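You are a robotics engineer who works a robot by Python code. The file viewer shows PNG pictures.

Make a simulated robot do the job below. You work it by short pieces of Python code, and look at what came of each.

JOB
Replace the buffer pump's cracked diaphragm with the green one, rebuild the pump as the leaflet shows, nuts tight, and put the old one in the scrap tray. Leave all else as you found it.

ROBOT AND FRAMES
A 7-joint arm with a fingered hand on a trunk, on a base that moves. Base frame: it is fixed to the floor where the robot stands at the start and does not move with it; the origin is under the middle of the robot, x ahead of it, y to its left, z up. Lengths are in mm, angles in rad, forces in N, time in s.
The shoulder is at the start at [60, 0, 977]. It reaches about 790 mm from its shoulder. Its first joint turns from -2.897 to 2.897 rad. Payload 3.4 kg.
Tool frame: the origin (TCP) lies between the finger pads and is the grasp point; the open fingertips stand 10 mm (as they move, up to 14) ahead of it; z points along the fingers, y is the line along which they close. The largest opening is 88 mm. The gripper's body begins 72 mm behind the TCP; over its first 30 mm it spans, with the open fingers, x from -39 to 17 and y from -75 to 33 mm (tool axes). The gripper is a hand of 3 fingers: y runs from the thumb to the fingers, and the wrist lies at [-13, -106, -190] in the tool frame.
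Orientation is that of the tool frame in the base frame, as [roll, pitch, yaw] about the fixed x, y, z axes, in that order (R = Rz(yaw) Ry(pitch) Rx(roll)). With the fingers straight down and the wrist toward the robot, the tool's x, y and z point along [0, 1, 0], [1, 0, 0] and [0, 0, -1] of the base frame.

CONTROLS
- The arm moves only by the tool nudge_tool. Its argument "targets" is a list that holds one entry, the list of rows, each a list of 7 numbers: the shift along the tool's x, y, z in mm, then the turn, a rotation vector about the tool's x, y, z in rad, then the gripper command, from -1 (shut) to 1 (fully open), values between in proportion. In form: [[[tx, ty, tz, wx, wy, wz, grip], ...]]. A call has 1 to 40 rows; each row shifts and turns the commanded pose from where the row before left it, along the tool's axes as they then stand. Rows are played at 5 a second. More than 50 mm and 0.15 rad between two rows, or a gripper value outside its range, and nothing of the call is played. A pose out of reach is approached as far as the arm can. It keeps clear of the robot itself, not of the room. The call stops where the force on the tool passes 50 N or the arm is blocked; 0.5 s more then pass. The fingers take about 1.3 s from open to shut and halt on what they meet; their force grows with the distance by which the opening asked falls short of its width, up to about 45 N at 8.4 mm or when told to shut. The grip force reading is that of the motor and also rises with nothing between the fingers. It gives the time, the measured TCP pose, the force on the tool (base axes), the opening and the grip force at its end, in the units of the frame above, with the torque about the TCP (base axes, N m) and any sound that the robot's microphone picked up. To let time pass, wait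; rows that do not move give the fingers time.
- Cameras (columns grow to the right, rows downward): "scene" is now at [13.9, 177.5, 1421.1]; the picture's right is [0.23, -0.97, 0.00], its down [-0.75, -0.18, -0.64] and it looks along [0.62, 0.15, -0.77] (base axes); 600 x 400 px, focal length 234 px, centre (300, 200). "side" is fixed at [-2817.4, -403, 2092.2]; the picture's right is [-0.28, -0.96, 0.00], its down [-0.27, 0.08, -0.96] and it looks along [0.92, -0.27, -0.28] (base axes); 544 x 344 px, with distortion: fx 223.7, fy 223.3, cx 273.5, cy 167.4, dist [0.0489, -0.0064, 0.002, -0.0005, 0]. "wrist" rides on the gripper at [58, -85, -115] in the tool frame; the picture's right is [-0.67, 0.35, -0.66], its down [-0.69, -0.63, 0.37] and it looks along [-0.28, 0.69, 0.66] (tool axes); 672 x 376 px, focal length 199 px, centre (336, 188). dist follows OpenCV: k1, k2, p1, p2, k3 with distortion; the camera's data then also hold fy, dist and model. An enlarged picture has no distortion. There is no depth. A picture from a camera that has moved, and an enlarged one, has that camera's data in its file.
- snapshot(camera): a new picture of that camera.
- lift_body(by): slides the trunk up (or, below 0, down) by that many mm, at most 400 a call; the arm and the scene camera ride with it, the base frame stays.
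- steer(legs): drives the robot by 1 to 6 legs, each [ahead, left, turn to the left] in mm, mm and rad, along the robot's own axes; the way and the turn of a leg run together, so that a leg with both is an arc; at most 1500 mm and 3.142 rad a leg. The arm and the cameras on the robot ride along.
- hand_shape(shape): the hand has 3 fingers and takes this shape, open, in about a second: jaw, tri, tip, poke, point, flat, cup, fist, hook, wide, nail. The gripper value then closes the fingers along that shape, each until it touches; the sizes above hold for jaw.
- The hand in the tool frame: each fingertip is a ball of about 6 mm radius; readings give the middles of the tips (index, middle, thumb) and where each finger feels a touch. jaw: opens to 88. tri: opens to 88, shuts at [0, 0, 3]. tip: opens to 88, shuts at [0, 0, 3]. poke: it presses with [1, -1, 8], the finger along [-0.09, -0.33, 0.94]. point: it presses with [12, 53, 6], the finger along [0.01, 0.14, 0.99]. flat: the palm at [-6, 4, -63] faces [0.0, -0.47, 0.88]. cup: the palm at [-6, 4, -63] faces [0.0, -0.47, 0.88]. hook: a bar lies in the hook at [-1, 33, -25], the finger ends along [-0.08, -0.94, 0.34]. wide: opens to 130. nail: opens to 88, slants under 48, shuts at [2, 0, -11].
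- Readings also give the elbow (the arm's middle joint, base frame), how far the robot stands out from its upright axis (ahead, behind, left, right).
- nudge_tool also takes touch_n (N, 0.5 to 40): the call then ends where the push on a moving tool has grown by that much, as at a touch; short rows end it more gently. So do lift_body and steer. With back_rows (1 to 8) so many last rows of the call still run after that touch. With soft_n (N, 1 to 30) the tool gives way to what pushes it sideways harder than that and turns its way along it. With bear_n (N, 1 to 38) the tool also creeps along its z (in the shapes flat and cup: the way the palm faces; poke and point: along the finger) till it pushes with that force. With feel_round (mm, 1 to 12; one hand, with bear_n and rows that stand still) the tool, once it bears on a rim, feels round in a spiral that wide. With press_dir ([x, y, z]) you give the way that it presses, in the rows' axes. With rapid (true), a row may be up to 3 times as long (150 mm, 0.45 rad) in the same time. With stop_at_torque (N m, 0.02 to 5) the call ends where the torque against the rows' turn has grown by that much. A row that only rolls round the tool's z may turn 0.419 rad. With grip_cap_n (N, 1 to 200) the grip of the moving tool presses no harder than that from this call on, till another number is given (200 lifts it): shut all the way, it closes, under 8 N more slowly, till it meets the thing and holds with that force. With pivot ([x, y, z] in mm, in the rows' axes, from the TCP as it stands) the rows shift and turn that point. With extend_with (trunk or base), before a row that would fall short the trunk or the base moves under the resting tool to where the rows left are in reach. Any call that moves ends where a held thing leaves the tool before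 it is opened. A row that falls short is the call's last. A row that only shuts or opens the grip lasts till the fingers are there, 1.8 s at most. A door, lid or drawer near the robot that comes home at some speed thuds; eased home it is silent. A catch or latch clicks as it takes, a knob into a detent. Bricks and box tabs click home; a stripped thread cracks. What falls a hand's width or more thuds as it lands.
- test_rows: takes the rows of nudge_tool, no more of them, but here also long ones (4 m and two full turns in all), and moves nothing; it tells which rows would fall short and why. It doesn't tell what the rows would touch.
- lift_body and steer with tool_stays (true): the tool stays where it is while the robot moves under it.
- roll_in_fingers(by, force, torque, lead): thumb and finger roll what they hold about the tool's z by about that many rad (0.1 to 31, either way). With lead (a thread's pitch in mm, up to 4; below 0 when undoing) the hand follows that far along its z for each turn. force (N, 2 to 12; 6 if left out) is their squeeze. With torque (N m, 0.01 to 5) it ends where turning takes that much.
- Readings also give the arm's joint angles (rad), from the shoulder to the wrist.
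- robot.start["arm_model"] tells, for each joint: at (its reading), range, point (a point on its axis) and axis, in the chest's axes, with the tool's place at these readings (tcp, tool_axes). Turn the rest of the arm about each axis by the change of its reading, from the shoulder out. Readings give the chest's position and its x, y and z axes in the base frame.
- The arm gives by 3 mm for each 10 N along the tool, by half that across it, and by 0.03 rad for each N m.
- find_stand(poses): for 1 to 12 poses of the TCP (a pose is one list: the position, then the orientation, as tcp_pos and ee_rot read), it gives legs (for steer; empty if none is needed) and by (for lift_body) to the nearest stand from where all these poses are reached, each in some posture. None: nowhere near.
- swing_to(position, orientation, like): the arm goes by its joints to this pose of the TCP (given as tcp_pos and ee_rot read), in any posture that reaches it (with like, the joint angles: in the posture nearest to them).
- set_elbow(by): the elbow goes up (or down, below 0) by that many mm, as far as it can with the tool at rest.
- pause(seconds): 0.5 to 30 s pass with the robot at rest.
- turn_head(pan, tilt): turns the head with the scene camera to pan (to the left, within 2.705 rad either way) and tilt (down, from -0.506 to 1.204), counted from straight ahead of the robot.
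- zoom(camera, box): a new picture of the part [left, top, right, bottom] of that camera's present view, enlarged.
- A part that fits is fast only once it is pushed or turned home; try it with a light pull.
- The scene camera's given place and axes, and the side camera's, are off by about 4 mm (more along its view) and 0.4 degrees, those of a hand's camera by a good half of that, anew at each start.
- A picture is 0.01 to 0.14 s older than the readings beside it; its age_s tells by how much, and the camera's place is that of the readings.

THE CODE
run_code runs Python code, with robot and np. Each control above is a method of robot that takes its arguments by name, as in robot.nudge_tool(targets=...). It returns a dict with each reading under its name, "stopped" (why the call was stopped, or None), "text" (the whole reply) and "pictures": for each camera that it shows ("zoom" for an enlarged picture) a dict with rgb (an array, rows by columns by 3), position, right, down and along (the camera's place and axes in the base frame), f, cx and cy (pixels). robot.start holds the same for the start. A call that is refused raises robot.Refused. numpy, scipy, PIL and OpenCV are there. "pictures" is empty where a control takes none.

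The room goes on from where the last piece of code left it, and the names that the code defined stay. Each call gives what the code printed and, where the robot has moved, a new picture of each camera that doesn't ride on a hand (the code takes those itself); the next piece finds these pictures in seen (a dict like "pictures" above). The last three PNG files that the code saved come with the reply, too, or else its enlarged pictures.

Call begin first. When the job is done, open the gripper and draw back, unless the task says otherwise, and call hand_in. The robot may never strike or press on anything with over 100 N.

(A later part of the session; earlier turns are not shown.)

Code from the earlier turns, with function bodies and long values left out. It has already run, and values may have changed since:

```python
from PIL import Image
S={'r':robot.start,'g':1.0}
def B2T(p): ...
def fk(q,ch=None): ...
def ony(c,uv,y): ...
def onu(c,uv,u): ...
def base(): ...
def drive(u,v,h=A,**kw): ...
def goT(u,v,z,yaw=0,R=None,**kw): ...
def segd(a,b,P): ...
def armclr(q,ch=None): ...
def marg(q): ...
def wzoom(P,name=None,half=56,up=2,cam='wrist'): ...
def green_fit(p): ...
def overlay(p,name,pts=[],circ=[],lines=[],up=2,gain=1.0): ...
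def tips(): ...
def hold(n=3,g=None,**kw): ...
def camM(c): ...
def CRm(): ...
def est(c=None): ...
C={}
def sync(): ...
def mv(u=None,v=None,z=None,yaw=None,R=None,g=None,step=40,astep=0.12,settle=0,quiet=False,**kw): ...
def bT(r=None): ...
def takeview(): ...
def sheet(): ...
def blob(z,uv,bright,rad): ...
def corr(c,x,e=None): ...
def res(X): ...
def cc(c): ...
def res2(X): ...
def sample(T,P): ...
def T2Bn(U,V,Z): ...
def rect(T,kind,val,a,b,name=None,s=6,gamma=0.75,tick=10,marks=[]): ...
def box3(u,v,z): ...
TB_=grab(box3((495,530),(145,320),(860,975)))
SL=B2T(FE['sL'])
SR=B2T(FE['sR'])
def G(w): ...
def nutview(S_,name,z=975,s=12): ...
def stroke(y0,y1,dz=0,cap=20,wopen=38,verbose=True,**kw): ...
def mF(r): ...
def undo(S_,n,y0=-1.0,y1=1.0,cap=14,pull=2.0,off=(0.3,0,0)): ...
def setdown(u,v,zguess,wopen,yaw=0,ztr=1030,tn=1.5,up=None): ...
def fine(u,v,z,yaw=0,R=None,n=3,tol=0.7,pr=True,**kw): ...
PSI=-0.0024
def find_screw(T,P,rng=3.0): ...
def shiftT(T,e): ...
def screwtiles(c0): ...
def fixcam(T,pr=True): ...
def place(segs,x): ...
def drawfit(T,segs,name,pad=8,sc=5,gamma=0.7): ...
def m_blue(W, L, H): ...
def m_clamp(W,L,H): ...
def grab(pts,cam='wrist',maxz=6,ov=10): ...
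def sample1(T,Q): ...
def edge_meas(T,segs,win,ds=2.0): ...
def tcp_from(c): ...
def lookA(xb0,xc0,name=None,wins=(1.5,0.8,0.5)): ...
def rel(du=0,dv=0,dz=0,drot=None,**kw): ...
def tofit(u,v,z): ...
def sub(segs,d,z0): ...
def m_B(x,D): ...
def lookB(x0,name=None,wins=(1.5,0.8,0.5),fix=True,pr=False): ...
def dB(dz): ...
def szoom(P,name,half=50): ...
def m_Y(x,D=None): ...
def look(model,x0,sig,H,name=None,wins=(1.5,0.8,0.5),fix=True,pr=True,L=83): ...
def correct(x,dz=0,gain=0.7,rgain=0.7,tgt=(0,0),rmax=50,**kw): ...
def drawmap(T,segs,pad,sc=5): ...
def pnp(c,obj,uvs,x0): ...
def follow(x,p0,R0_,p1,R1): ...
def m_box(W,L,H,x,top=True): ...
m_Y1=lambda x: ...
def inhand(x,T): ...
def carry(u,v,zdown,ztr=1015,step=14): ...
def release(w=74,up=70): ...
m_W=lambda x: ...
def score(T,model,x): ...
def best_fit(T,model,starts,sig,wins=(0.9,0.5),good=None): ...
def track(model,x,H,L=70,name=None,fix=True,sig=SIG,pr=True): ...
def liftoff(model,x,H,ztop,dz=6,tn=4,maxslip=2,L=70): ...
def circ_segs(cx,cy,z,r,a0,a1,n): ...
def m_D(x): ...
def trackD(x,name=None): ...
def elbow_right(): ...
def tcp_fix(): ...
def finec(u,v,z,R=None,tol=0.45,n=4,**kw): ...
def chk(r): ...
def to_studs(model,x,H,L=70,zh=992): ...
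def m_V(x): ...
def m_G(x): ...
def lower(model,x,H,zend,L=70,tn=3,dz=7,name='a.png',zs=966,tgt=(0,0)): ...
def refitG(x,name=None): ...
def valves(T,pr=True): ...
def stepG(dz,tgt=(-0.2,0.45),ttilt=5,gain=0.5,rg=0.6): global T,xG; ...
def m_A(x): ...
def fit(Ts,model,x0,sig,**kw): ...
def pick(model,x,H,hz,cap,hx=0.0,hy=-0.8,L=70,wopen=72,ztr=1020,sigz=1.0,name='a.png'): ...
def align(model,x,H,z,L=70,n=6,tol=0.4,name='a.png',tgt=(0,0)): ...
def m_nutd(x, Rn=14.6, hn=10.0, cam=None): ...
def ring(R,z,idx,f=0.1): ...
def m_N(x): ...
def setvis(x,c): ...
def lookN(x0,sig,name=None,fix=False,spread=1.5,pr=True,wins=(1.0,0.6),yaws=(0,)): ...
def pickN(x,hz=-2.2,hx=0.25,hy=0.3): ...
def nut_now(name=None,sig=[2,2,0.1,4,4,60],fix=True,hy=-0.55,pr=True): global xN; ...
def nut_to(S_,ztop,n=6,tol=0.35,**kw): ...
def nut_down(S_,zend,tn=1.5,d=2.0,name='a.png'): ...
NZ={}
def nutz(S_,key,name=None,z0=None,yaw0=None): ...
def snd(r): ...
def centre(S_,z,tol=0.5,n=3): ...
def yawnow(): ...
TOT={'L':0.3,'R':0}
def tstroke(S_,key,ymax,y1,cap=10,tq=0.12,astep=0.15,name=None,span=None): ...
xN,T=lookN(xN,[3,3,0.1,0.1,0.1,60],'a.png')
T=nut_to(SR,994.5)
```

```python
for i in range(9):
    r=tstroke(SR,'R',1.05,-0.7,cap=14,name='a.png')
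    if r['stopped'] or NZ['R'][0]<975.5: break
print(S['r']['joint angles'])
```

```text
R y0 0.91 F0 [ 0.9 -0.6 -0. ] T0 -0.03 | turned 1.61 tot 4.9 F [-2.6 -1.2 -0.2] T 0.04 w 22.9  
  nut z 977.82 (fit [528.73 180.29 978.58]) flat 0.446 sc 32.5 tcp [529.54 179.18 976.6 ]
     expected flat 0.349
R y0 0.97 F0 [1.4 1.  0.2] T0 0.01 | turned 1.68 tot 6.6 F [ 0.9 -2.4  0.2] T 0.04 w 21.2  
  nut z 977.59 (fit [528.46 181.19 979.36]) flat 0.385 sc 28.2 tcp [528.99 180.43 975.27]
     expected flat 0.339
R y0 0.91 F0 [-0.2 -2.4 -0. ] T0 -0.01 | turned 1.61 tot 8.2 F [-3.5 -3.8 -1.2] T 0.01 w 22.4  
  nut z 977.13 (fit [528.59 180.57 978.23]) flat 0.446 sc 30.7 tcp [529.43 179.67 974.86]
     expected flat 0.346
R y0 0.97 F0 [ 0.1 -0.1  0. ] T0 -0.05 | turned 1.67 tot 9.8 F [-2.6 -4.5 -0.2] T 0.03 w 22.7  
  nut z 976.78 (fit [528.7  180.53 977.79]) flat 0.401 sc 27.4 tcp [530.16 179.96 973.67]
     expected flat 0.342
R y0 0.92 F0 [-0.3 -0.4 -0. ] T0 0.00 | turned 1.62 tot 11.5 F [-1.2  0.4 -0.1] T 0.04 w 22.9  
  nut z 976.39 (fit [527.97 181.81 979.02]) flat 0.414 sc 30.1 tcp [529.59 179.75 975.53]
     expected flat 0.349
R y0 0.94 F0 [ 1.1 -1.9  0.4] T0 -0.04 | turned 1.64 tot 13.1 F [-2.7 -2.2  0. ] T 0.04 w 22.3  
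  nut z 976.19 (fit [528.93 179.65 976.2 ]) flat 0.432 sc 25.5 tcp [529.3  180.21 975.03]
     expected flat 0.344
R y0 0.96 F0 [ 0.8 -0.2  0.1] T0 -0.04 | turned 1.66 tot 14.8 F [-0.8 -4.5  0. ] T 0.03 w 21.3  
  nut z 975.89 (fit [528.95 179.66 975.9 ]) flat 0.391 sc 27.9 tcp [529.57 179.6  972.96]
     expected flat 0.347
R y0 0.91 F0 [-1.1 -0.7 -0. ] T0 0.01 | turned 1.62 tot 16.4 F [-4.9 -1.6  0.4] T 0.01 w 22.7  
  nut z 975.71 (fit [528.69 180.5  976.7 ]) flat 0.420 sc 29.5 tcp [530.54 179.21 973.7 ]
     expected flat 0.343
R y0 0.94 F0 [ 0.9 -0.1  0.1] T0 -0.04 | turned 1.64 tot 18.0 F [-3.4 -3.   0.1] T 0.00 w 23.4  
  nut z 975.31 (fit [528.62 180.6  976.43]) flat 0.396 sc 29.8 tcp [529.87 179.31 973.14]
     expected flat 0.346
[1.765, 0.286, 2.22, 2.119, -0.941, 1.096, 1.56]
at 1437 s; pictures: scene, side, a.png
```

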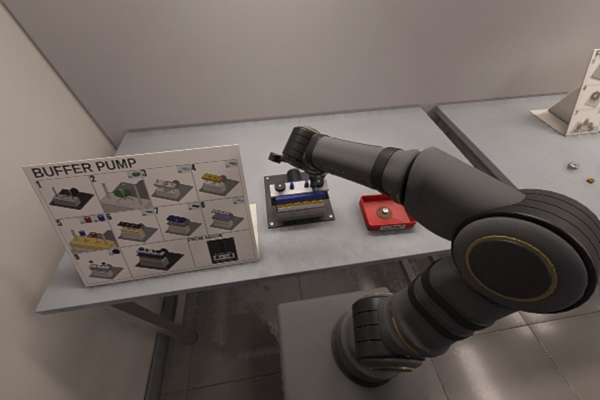

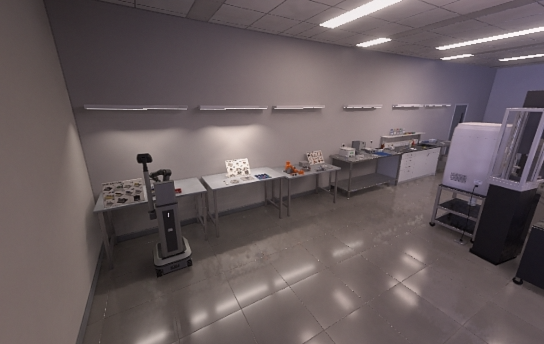

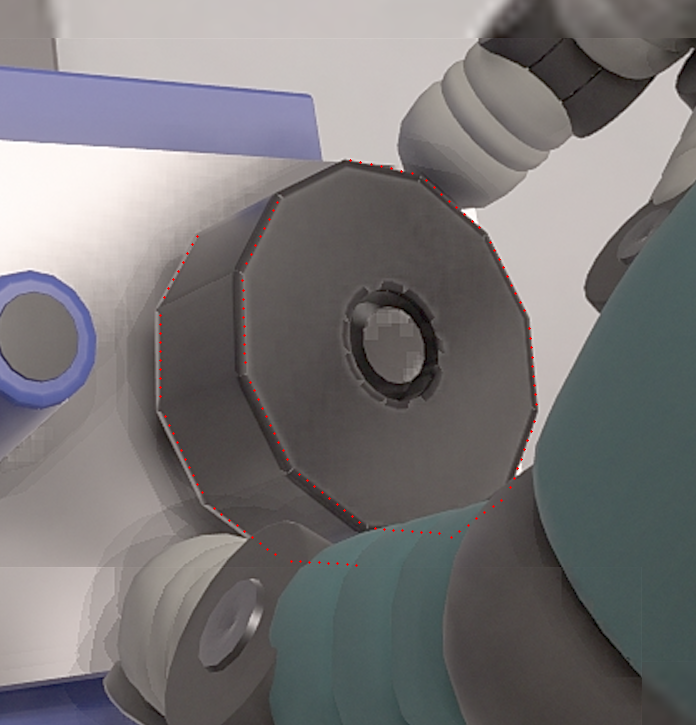

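```python
def tight(S_,key,ymax,y1,cap=25,lim=0.15,dy=0.12,name='a.png'):
    fl=NZ[key][1]; y0=fl+np.floor((ymax-fl)/(np.pi/6))*(np.pi/6); z=NZ[key][0]-2.2
    r=mv(yaw=y0,g=G(38),astep=0.3,settle=2,quiet=True,touch_n=4)
    if r['stopped']: bT(r); raise RuntimeError('touch on the way back')
    e=centre(S_,z)
    hold(1,g=-1,grip_cap_n=cap); r0=hold(3); ya=yawnow(); print('grip',r0['grip_width'],r0['finger_force'],mF(r0).round(1),'T',r0['torque'][2],'y0 %.2f'%y0)
    y=y0; hit=False
    while y>y1+0.01:
        y=max(y1,y-dy)
        r=mv(z=B2T(C['p'])[2]-0.2*dy,yaw=y,astep=dy/2+1e-3,settle=2,quiet=True,stop_at_torque=max(0.12,lim))
        tq=np.mean([r['torque'][2]]+[hold(1)['torque'][2] for _ in range(2)])
        print('  y %.2f T %.3f'%(yawnow(),tq),'F',mF(S['r']).round(1),'w',r['grip_width'],'ff',r['finger_force'],(r['stopped'] or '')[:50],snd(r) or '')
        if r['stopped'] or tq>lim: hit=True; break
    yb=yawnow(); TOT[key]+=ya-yb
    hold(1,g=G(38)); hold(1)
    nutz(S_,key,name); print('     turned %.2f tot %.1f expected flat %.3f'%(ya-yb,TOT[key],(fl-(ya-yb))%(np.pi/6)))
    return hit
hit=tight(SR,'R',1.0,-0.7,cap=22,lim=0.15,dy=0.16)
```

```text
grip 21.1 21.8 [-1.1 -2.   0.1] T -0.02 y0 0.92
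  y 0.76 T 0.020 F [-1.2 -1.   0. ] w 21.2 ff 21.7  
  y 0.60 T 0.033 F [-1.8 -2.  -0.1] w 21.0 ff 22.2  
  y 0.44 T 0.027 F [-2.6 -1.2  0.4] w 21.0 ff 21.9  
  y 0.28 T 0.013 F [-2.4 -2.5  0.3] w 20.5 ff 22.2  
  y 0.12 T 0.037 F [-1.9 -3.3  0.3] w 20.5 ff 22.5  
  y -0.04 T 0.037 F [-5.1 -3.   0.5] w 20.5 ff 21.7  
  y -0.20 T 0.010 F [-2.5 -2.7 -0.1] w 20.5 ff 22.1  
  y -0.36 T 0.043 F [-5.  -2.3  0.1] w 20.6 ff 22.2  
  y -0.52 T 0.067 F [-3.5 -3.7  0.2] w 20.4 ff 22.2  
  y -0.68 T 0.050 F [-4.9 -2.7  0.2] w 20.3 ff 21.9  
  y -0.69 T 0.067 F [-5.7 -3.9 -0. ] w 20.3 ff 22.0  
  nut z 975.09 (fit [528.94 180.43 975.93]) flat 0.063 sc 27.3 tcp [529.77 179.35 972.71]
     turned 1.61 tot 19.6 expected flat 0.352
at 1460 s; pictures: scene, side, a.png
```

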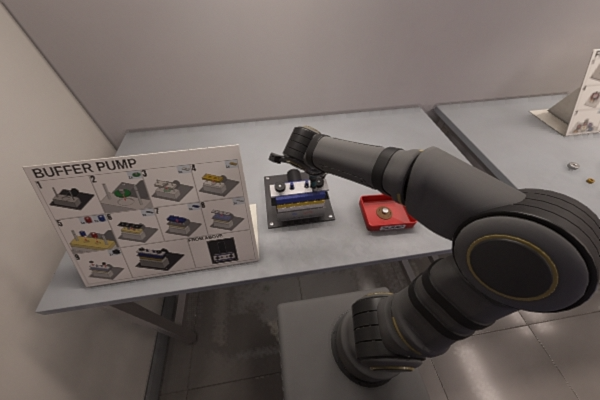

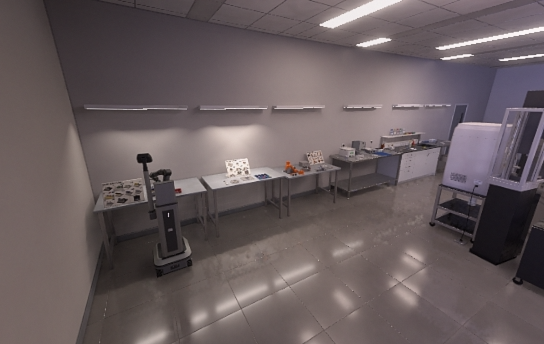

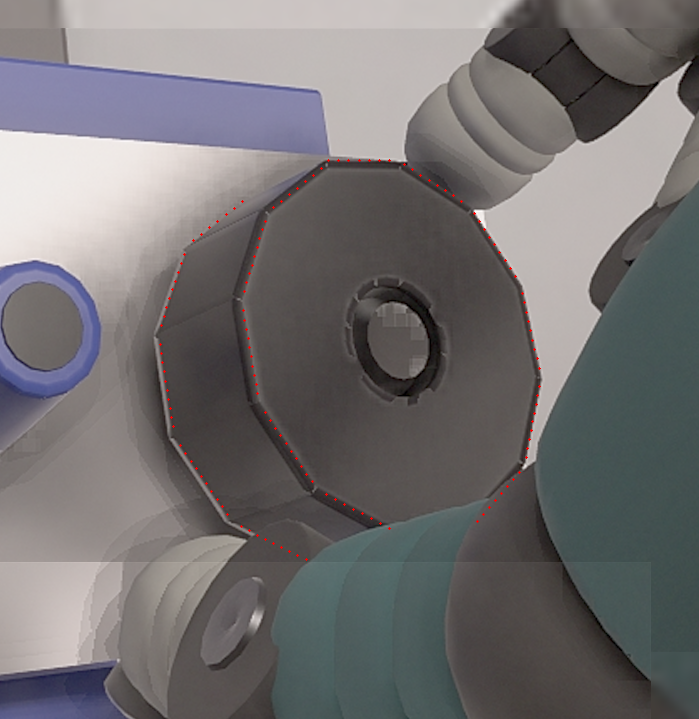

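```python
def flat_now(S_,key):
    z0=NZ[key][0]; T=grab(box3((S_[0]-18,S_[0]+18),(S_[1]-18,S_[1]+18),(z0-12,z0+2))); res=[]
    for dx,dy_ in ((0,0),(0.8,0),(-0.8,0),(0,0.8),(0,-0.8)):
        for yw in np.arange(0,523,105):
            y=tofit(S_[0]+dx,S_[1]+dy_,z0); y[5]=yw; setvis(y,T[0])
            try: y=fit([T],m_N,y,[2,2,1,0.1,0.1,200],wins=(0.9,0.5),pr=False)
            except Exception: continue
            MM=edge_meas(T,m_N(y),0.5); sg=np.array(m_N(y)); rr=np.array([abs((sg[m[0],0]*(1-m[1])+sg[m[0],1]*m[1])@m[2]-m[3]) for m in MM])
            res.append((np.exp(-(rr/0.25)**2).sum(),y))
    s_,x=max(res,key=lambda a:a[0]); setvis(x,T[0]); return (PSI+x[5]/1000)%(np.pi/6),T,x
def tight(S_,key,ymax,y1,cap=25,lim=0.15,dy=0.12,name='a.png',mid='b.png'):
    fl=NZ[key][1]; y0=fl+np.floor((ymax-fl)/(np.pi/6))*(np.pi/6); z=NZ[key][0]-2.2
    r=mv(yaw=y0,g=G(38),astep=0.3,settle=2,quiet=True,touch_n=4)
    if r['stopped']: bT(r); raise RuntimeError('touch on the way back')
    e=centre(S_,z)
    hold(1,g=-1,grip_cap_n=cap); r0=hold(3); ya=yawnow(); print('grip',r0['grip_width'],r0['finger_force'],mF(r0).round(1),'T',r0['torque'][2],'y0 %.2f'%y0,'flat %.3f'%flat_now(S_,key)[0])
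    y=y0; hit=False
    while y>y1+0.01:
        y=max(y1,y-dy)
        r=mv(z=B2T(C['p'])[2]-0.1*dy,yaw=y,astep=dy/2+1e-3,settle=2,quiet=True,stop_at_torque=max(0.12,lim))
        tq=np.mean([r['torque'][2]]+[hold(1)['torque'][2] for _ in range(2)]); f,T,x=flat_now(S_,key)
        print('  y %.2f flat %.3f T %.3f'%(yawnow(),f,tq),'F',mF(S['r']).round(1),'w',r['grip_width'],'ff',r['finger_force'],'tipx',r['fingertips'][0][0],r['fingertips'][2][0],(r['stopped'] or '')[:50],snd(r) or '')
        if r['stopped'] or tq>lim: hit=True; break
    drawfit(T,m_N(x),mid,pad=16,sc=10,gamma=0.55)
    yb=yawnow(); TOT[key]+=ya-yb
    hold(1,g=G(38)); hold(1)
    nutz(S_,key,name); print('     turned %.2f tot %.1f expected flat %.3f'%(ya-yb,TOT[key],(fl-(ya-yb))%(np.pi/6)))
    return hit
hit=tight(SR,'R',0.7,-0.3,cap=25,lim=0.2,dy=0.1)
```

```text
grip 21.9 10.9 [ 1.   0.  -0.4] T 0.04 y0 0.59 flat 0.407
  y 0.50 flat 0.213 T 0.053 F [-3.   0.7 -0.1] w 22.0 ff 14.9 tipx 0.8 -0.1  
  y 0.39 flat 0.148 T 0.050 F [-2.5  0.3 -0. ] w 20.6 ff 25.5 tipx 1.9 1.2  
  y 0.29 flat 0.065 T 0.097 F [-4.9  1.6 -0.6] w 20.1 ff 25.1 tipx 1.9 0.1  
  y 0.19 flat 0.079 T 0.080 F [-1.7  2.7  0.4] w 20.1 ff 25.1 tipx 1.9 -1.0  
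  y 0.10 flat 0.437 T 0.090 F [-1.5  1.8 -0.4] w 20.2 ff 24.7 tipx 1.9 -0.6  
  y -0.00 flat 0.322 T 0.113 F [0.7 1.4 0.3] w 20.3 ff 24.8 tipx 1.9 -0.6  
  y -0.10 flat 0.241 T 0.127 F [-1.   2.8  0.1] w 20.3 ff 24.8 tipx 1.9 -0.6  
  y -0.20 flat 0.157 T 0.127 F [ 1.8  1.4 -0.5] w 20.3 ff 24.0 tipx 1.9 -0.6  
  y -0.29 flat 0.083 T 0.130 F [-1.5 -0.7  0.4] w 20.3 ff 25.2 tipx 1.9 -0.6  
  nut z 974.91 (fit [528.93 179.66 974.93]) flat 0.074 sc 29.6 tcp [529.89 179.69 973.07]
     turned 0.88 tot 20.5 expected flat 0.233
at 1483 s; pictures: scene, side, b.png, a.png
```

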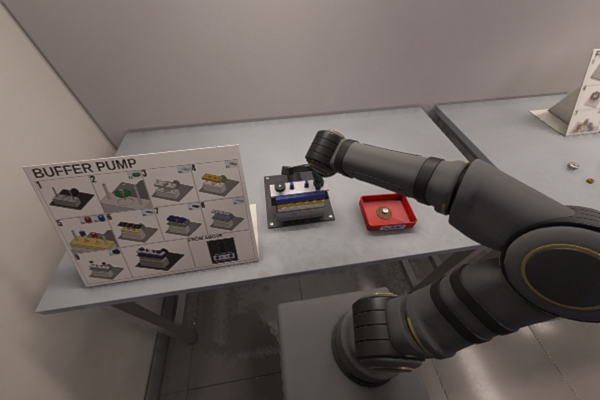

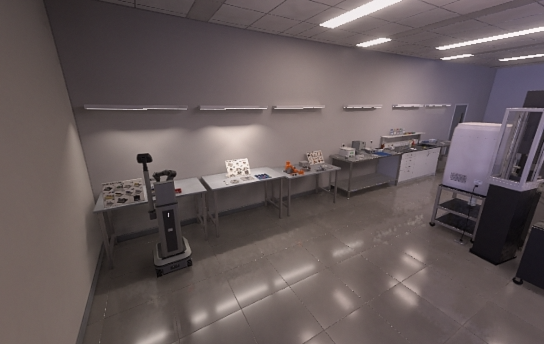

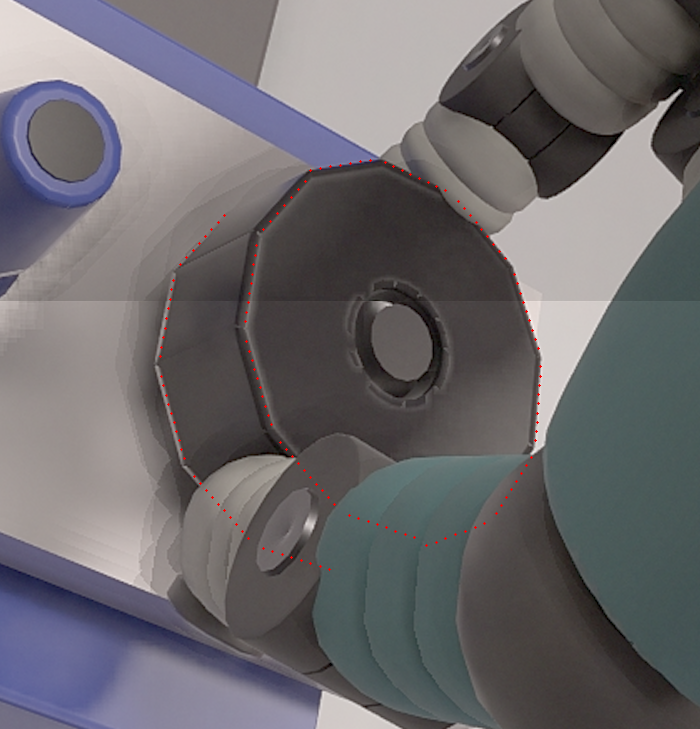

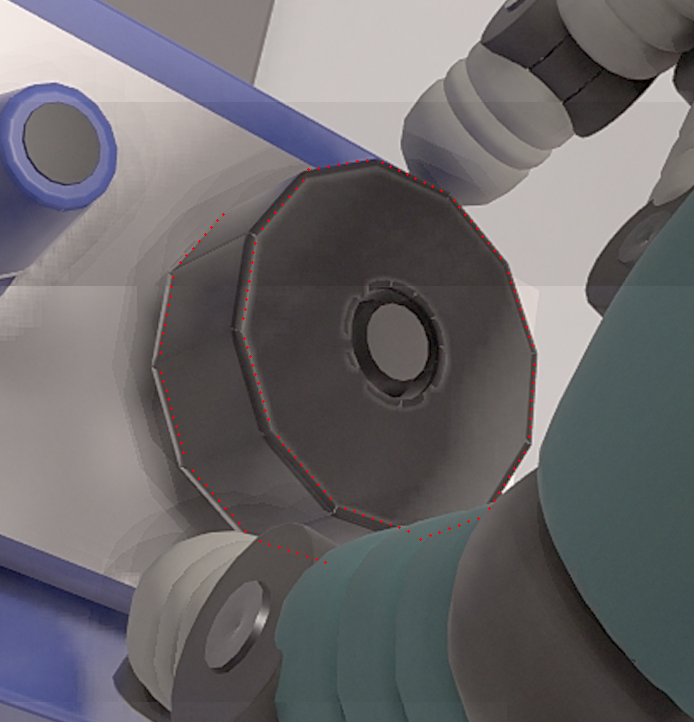

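```python
def to_nut(S_,key):
    hold(1,g=G(44)); r=mv(yaw=0.1,astep=0.2,quiet=True,touch_n=4); r=mv(z=1005,step=10,touch_n=4,quiet=True); sync()
    mv(S_[0],S_[1],1005,yaw=0.1,step=25,quiet=True,touch_n=4); r=mv(z=990,step=8,settle=2,quiet=True,touch_n=3)
    centre(S_,988); r=rel(dz=-14,step=4,settle=2,touch_n=3); centre(S_,NZ[key][0]-2.2); nutz(S_,key)
to_nut(SL,'L')
hit=tight(SL,'L',1.12,-0.3,cap=22,lim=0.13,dy=0.15)
```

```text
t 1495.6  uvz [528.8 283.9 974.3] rv [ -2   3 101] F [-0.1 -0.3  0.1] T [0.01 0.02 0.03] w 42.3 ff 0.2 cz 987.7 
  nut z 975.23 (fit [528.03 284.19 976.68]) flat 0.359 sc 31.6 tcp [529.17 282.74 973.76]
grip 20.9 21.6 [ 2.6 -1.5  0. ] T 0.04 y0 0.88 flat 0.390
  y 0.73 flat 0.240 T 0.033 F [ 4.9 -1.8 -0.1] w 20.9 ff 22.0 tipx -0.5 -1.4  
  y 0.58 flat 0.055 T 0.037 F [ 1.9 -5.6  0.6] w 20.9 ff 21.8 tipx -0.5 0.1  
  y 0.44 flat 0.436 T 0.040 F [ 2.6 -4.6 -0.4] w 21.0 ff 22.0 tipx -0.5 0.1  
  y 0.29 flat 0.278 T 0.053 F [ 2.1 -5.9  0.1] w 20.9 ff 22.0 tipx -0.5 0.1  
  y 0.14 flat 0.158 T 0.033 F [ 1.6 -5.3  0.2] w 20.9 ff 22.0 tipx -0.5 -0.2  
  y -0.02 flat 0.005 T 0.037 F [ 0.7 -5.4  0.1] w 20.5 ff 22.2 tipx -0.5 -0.2  
  y -0.17 flat 0.384 T 0.037 F [-0.6 -5.2 -0.2] w 20.5 ff 22.0 tipx -0.5 -0.2  
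  y -0.30 flat 0.281 T 0.037 F [-3.2 -5.7 -0.6] w 20.4 ff 21.8 tipx -0.5 -0.2  
  nut z 975.08 (fit [528.36 284.5  976.44]) flat 0.217 sc 32.0 tcp [529.32 281.36 971.85]
     turned 1.19 tot 17.8 expected flat 0.217
at 1518 s; pictures: scene, side, b.png, a.png
```

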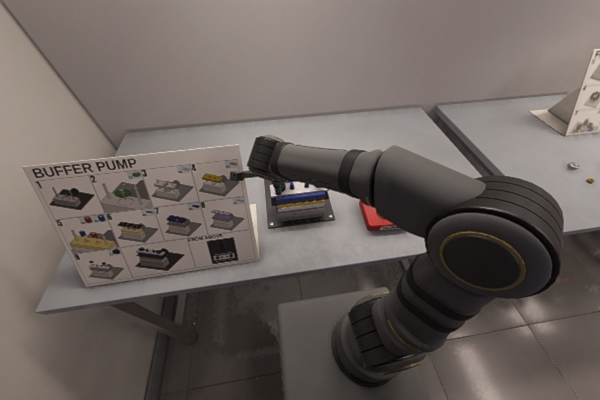

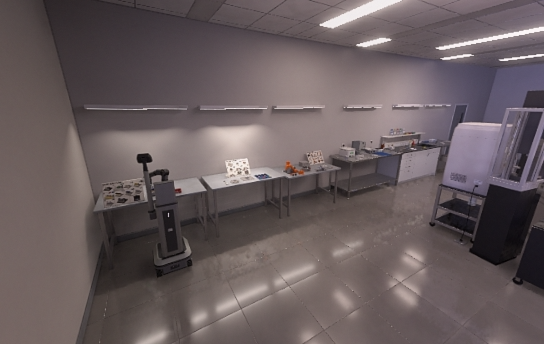

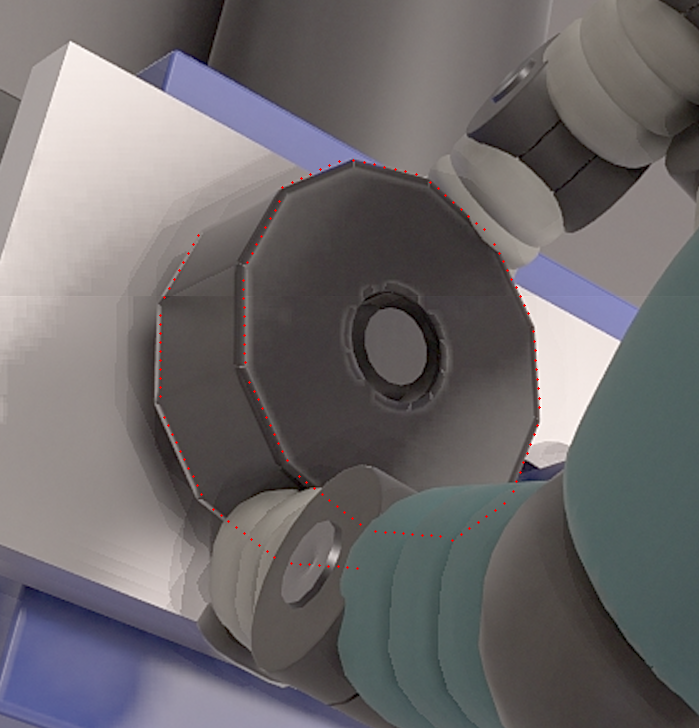

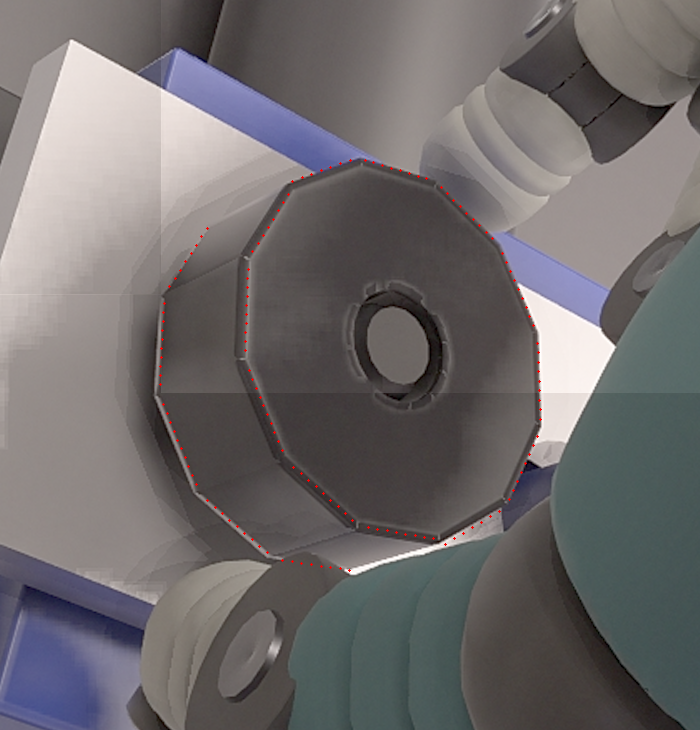

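```python
for i in range(3):
    hit=tight(SL,'L',1.12,-0.3,cap=25,lim=0.14,dy=0.15)
    if hit: break
```

```text
grip 18.8 24.7 [0.2 0.7 0. ] T -0.01 y0 0.74 flat 0.195
  y 0.59 flat 0.065 T 0.023 F [-1.1 -1.7  0.8] w 18.9 ff 24.6 tipx -0.1 0.4  
  y 0.44 flat 0.422 T 0.033 F [0.  1.6 0.4] w 18.9 ff 24.9 tipx -0.1 0.4  
  y 0.29 flat 0.261 T 0.023 F [-2.3 -1.3  0.6] w 18.9 ff 24.8 tipx -0.1 0.4  
  y 0.14 flat 0.122 T 0.043 F [-2.3 -0.5  0.5] w 18.9 ff 25.4 tipx -0.1 0.4  
  y -0.01 flat 0.444 T 0.047 F [ 0.6 -2.3  0.7] w 17.6 ff 25.1 tipx 0.7 1.2  
  y -0.16 flat 0.294 T 0.047 F [ 0.6 -1.4  1.3] w 16.5 ff 25.3 tipx 0.7 1.4  
  y -0.30 flat 0.181 T 0.043 F [-1.7 -3.5  1.4] w 16.5 ff 25.3 tipx 0.7 -0.8  
  nut z 974.55 (fit [529.19 283.81 974.73]) flat 0.190 sc 24.2 tcp [529.43 285.12 972.47]
     turned 1.04 tot 18.9 expected flat 0.225
grip 19.5 25.4 [1.1 0.2 0.1] T -0.02 y0 0.71 flat 0.254
  y 0.56 flat 0.118 T 0.010 F [-1.3  2.   0. ] w 19.6 ff 24.8 tipx -0.6 -1.4  
  y 0.42 flat 0.400 T 0.007 F [-0.9  1.2  0.4] w 19.3 ff 24.9 tipx -0.6 1.2  
  y 0.26 flat 0.313 T 0.027 F [-1.8  1.9 -0.7] w 19.2 ff 24.4 tipx -0.6 -0.8  
  y 0.11 flat 0.231 T 0.030 F [-2.1  2.2  0.2] w 19.2 ff 24.7 tipx -0.6 -2.1  
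  y -0.03 flat 0.051 T 0.063 F [-1.2  2.3  0. ] w 19.1 ff 25.2 tipx -0.6 0.3  
  y -0.18 flat 0.364 T 0.077 F [-1.5  2.2 -1.1] w 18.8 ff 25.6 tipx -0.6 -0.9  
  y -0.30 flat 0.290 T 0.073 F [-2.6  0.3  0. ] w 18.3 ff 24.8 tipx 0.4 -0.1  
  nut z 974.30 (fit [528.01 284.99 976.35]) flat 0.482 sc 26.1 tcp [530.05 282.33 973.37]
     turned 1.01 tot 19.9 expected flat 0.224
grip 18.2 25.1 [-0.2 -0.4  0.1] T 0.04 y0 1.01 flat 0.294
  y 0.86 flat 0.164 T 0.090 F [ 1.  -1.7  0.2] w 18.1 ff 25.7 tipx 1.2 -0.8  
  y 0.71 flat 0.012 T 0.120 F [ 0.1 -2.1  0.1] w 18.1 ff 25.2 tipx 1.2 0.2  
  y 0.56 flat 0.357 T 0.143 F [ 1.1 -2.5  0.2] w 18.1 ff 24.6 tipx 1.2 0.2  
  nut z 974.49 (fit [529.18 283.94 974.52]) flat 0.383 sc 31.1 tcp [530.69 284.36 971.79]
     turned 0.45 tot 20.3 expected flat 0.036
at 1569 s; pictures: scene, side, b.png, a.png
```

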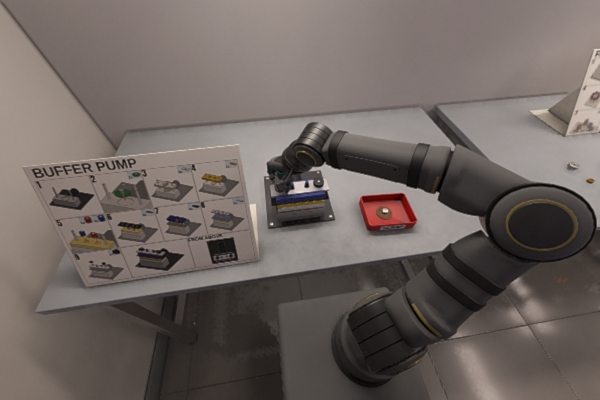

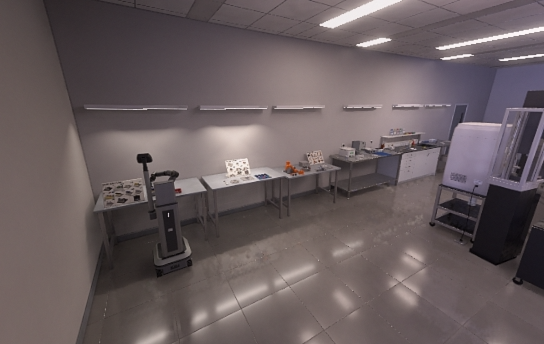

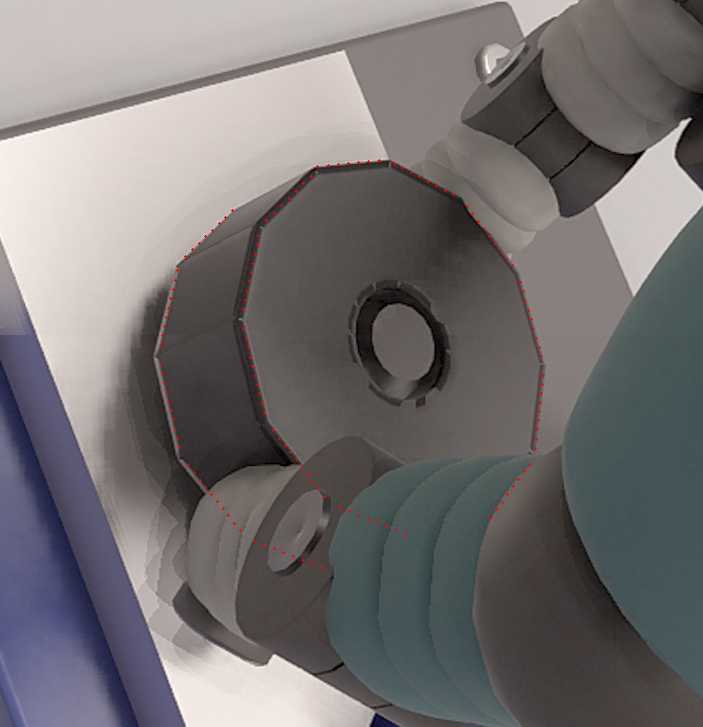

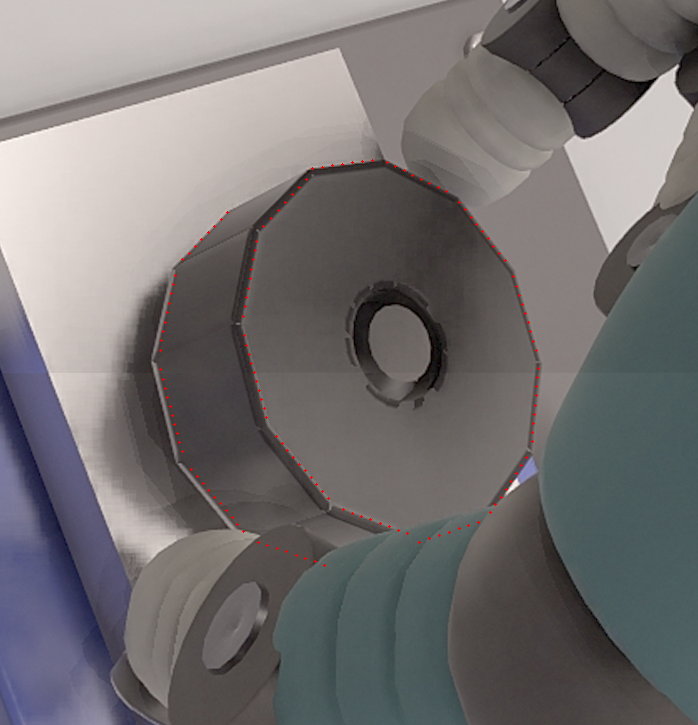

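```python
import os,glob,time
def ispic(o): return isinstance(o,dict) and 'rgb' in o and 'position' in o
for k,v in list(globals().items()):
    try:
        if ispic(v): print(k,'pic',B2T(v['position']).round(),round(v['f']))
        elif isinstance(v,(list,tuple)) and len(v) and ispic(v[0]): print(k,'list',len(v),B2T(v[0]['position']).round(),round(v[0]['f']))
        elif isinstance(v,(list,tuple)) and len(v) and isinstance(v[0],list) and len(v[0]) and ispic(v[0][0]): print(k,'lol',len(v),[B2T(t[0]['position']).round().tolist() for t in v])
        elif isinstance(v,dict) and len(v) and k not in('seen',):
            f=next(iter(v.values()))
            if ispic(f) or (isinstance(f,list) and len(f) and ispic(f[0])): print(k,'dict',list(v.keys()))
    except Exception as e: pass
print(sorted([(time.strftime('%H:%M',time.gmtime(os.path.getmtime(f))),f) for f in glob.glob('*.png')]))
```

```text
P1 pic [  55.  168. 1422.] 1395
P2 pic [  55.  168. 1422.] 1395
sc pic [ 118.  289. 1432.] 234
W1 pic [ 210.  385. 1170.] 199
s0 pic [  55.  168. 1422.] 234
p pic [ 118.  289. 1431.] 1169
W2 pic [212. 432. 888.] 199
s1 pic [  55.  170. 1561.] 234
G1 pic [  55.  170. 1561.] 2337
W3 pic [ 434.  180. 1194.] 199
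W4 pic [ 498.  191. 1266.] 199
s2 pic [ 132.  302. 1552.] 234
W5 pic [557.  99. 976.] 199
W6 pic [ 679.  280. 1164.] 199
Z1 pic [ 748.  452. 1094.] 1193
Z2 pic [761. 479. 994.] 835
W pic [ 513.  259. 1195.] 199
vw dict ['cam', 'tcp', 'z']
TA_ list 10 [ 471.  255. 1198.] 199
TB_ list 9 [ 361.  249. 1083.] 199
T list 7 [ 429.  208. 1109.] 199
TC_ list 13 [ 441.  291. 1116.] 199
TD_ list 20 [ 444.  291. 1064.] 199
TE_ list 17 [ 463.  274. 1137.] 199
TF_ list 13 [ 444.  288. 1102.] 199
TG_ list 17 [ 443.  289. 1041.] 199
T1 list 7 [ 442.  287. 1102.] 199
T2 list 13 [ 441.  289. 1037.] 199
TT lol 3 [[445.0, 286.0, 1124.0], [444.0, 229.0, 1129.0], [405.0, 259.0, 1128.0]]
T_ list 11 [ 405.  259. 1128.] 199
TN lol 3 [[656.0, 286.0, 1022.0], [653.0, 257.0, 1008.0], [688.0, 274.0, 1000.0]]
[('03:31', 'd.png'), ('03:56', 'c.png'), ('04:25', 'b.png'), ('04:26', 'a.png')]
at 1569 s; pictures: none, as the robot has not moved
```

```python
ims=[]
for nm in ['TA_','TB_','TC_','TD_']:
    Tt=globals()[nm]
    try:
        im=rect(Tt,'top',975,(155,310),(505,553),None,s=8,gamma=0.55,marks=[(SL[0],SL[1],3.1),(SR[0],SR[1],3.1)]); ims.append(im)
    except Exception as e: print(nm,e)
W_=Image.new('RGB',(ims[0].width,sum(i.height for i in ims)))
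for k,i in enumerate(ims): W_.paste(i,(0,k*ims[0].height))
W_.save('a.png')
```

```text
at 1569 s; pictures: a.png
```

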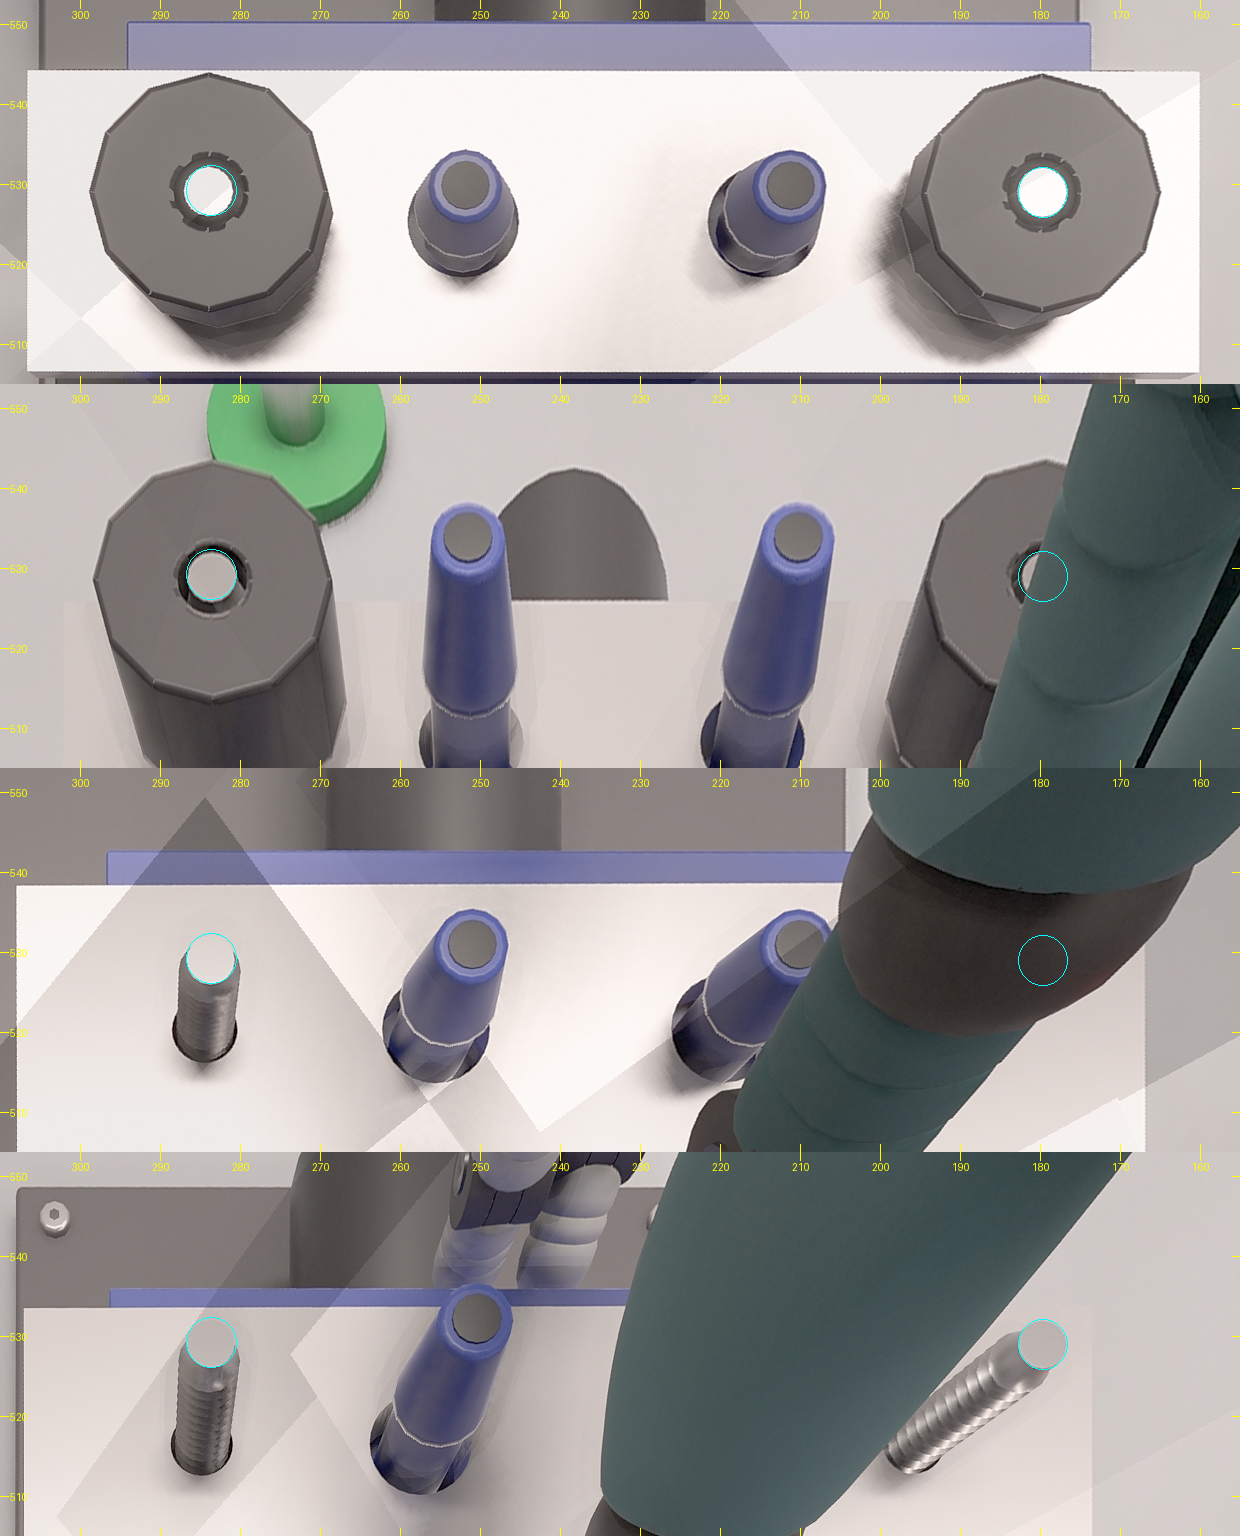

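```python
def off_nut():
    hold(1,g=G(44)); r=mv(yaw=0.1,astep=0.2,quiet=True,touch_n=4); r=mv(z=1005,step=10,touch_n=4,quiet=True); sync()
def frontview(v=191):
    mv(446,v,1005,yaw=0,step=25,quiet=True,touch_n=4); mv(z=968,step=15,quiet=True,touch_n=4,settle=2); fine(446,v,966,pr=False)
    T=fixcam(grab(box3((510,548),(160,303),(962,978))),pr=False); mv(z=1005,step=15,quiet=True); return T
off_nut(); TV1=frontview(191); TV2=frontview(130)
def pair(Ts,S_):
    return [rect(Tt,'top',975,(S_[1]-18,S_[1]+18),(S_[0]-18,S_[0]+18),None,s=16,gamma=0.55,marks=[(S_[0],S_[1],3.1),(S_[0],S_[1],14.48)]) for Tt in Ts]
def montage(rows,name):
    w,h=rows[0][0].size; W_=Image.new('RGB',(w*max(map(len,rows)),h*len(rows)))
    for j,r_ in enumerate(rows):
        for k,i in enumerate(r_): W_.paste(i,(k*w,j*h))
    W_.save(name)
montage([pair([TB_,TV1],SL),pair([TB_,TV2],SR)],'a.png'); print(B2T(TV1[0]['position']),B2T(TV2[0]['position']))
```

```text
[ 359.4   248.78 1083.33] [ 360.64  187.16 1084.18]
at 1593 s; pictures: scene, side, a.png
```

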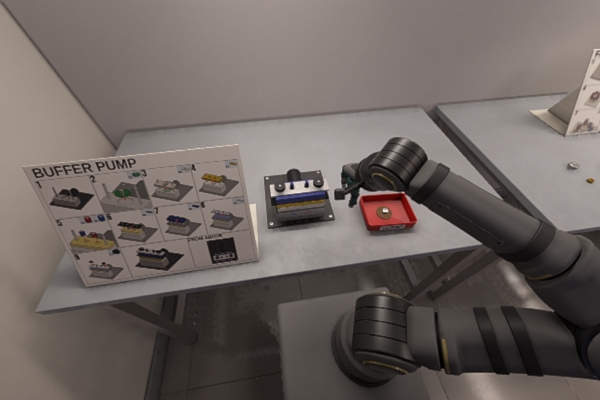

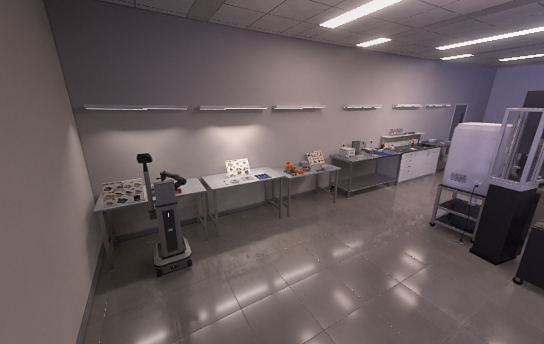

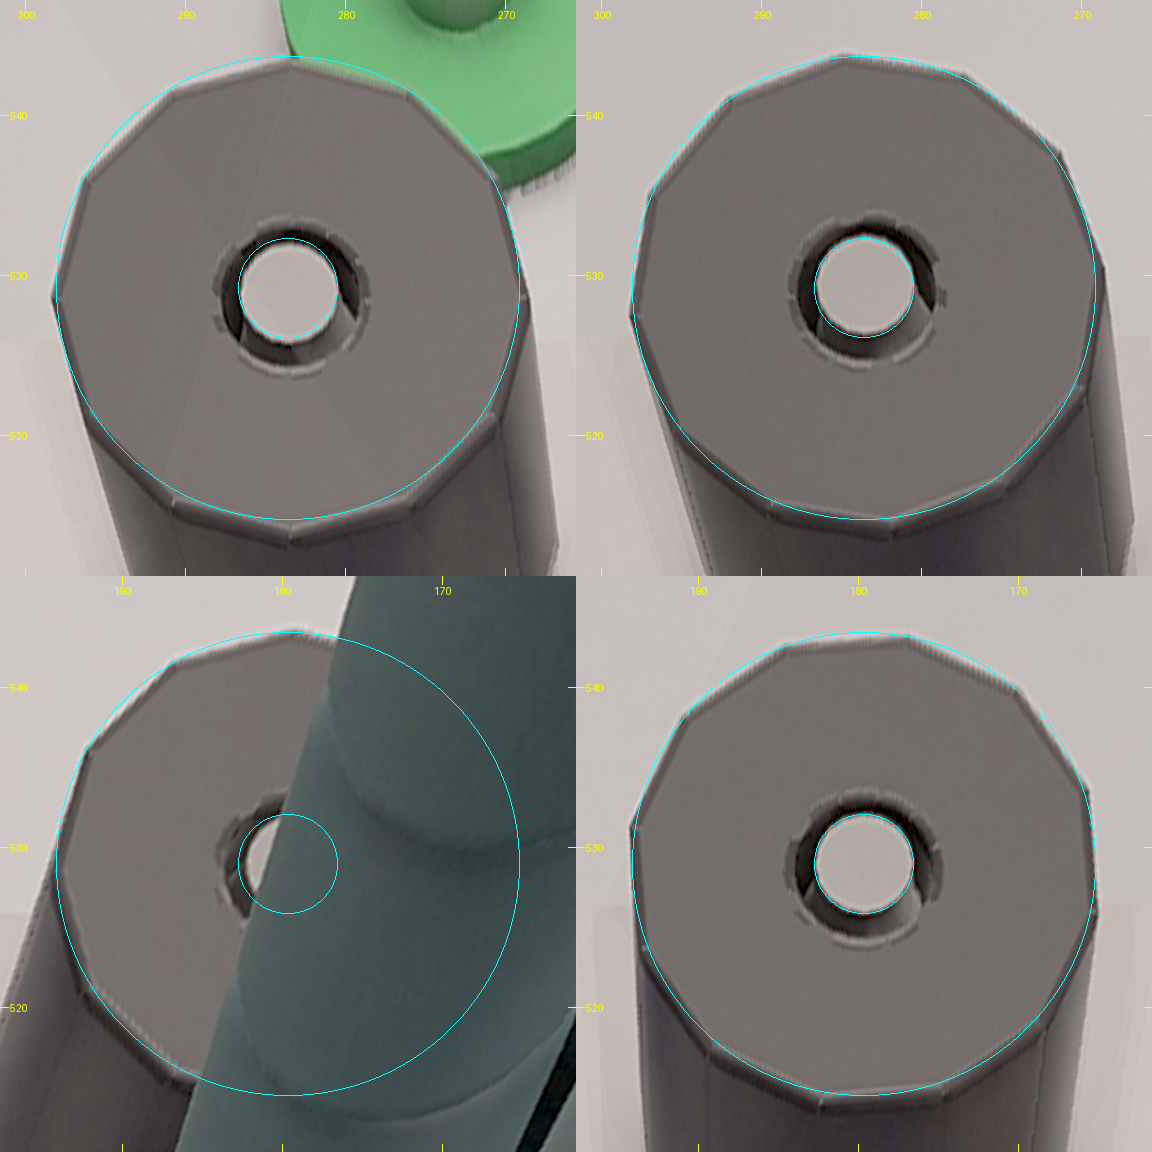

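```python
to_nut(SR,'R')
hit=tight(SR,'R',0.75,-0.2,cap=28,lim=0.22,dy=0.08)
```

```text
t 1603.8  uvz [528.6 179.3 975.5] rv [  3   4 103] F [ 0.  -0.1  0.3] T [-0.01  0.02  0.01] w 43.5 ff 0.1 cz 987.2 
  nut z 974.87 (fit [527.88 180.18 976.19]) flat 0.085 sc 35.7 tcp [529.06 179.17 972.88]
grip 20.2 28.2 [ 0.5  0.4 -0. ] T 0.02 y0 0.61 flat 0.081
  y 0.54 flat 0.088 T 0.070 F [ 0.5 -0.6  0.1] w 19.4 ff 28.2 tipx 0.7 -0.7  
  y 0.45 flat 0.054 T 0.167 F [ 0.4 -3.1 -0.2] w 19.3 ff 27.8 tipx 0.7 -0.7  
  y 0.37 flat 0.404 T 0.157 F [ 1.1 -4.4  0.3] w 19.7 ff 28.0 tipx 0.7 0.5  
  y 0.30 flat 0.374 T 0.163 F [ 2.9 -1.6  0.1] w 19.7 ff 27.3 tipx 0.7 0.0  
  y 0.21 flat 0.268 T 0.167 F [ 3.  -3.6 -0.4] w 19.4 ff 28.4 tipx 0.7 0.0  
  y 0.14 flat 0.123 T 0.177 F [ 1.4 -3.3 -0.2] w 19.0 ff 27.5 tipx 0.5 1.3  
  y 0.05 flat 0.041 T 0.153 F [ 3.2 -2.7  0.2] w 19.0 ff 28.8 tipx 0.5 0.6  
  y -0.02 flat 0.020 T 0.207 F [ 1.5 -1.3  0.1] w 19.0 ff 28.1 tipx 0.5 0.9  
  y -0.10 flat 0.518 T 0.230 F [-2.  -0.5 -0.2] w 19.0 ff 27.4 tipx 0.5 -1.6  
  nut z 974.77 (fit [528.93 179.8  974.89]) flat 0.489 sc 27.0 tcp [530.2  179.55 972.09]
     turned 0.71 tot 21.2 expected flat 0.419
at 1626 s; pictures: scene, side, b.png, a.png
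```

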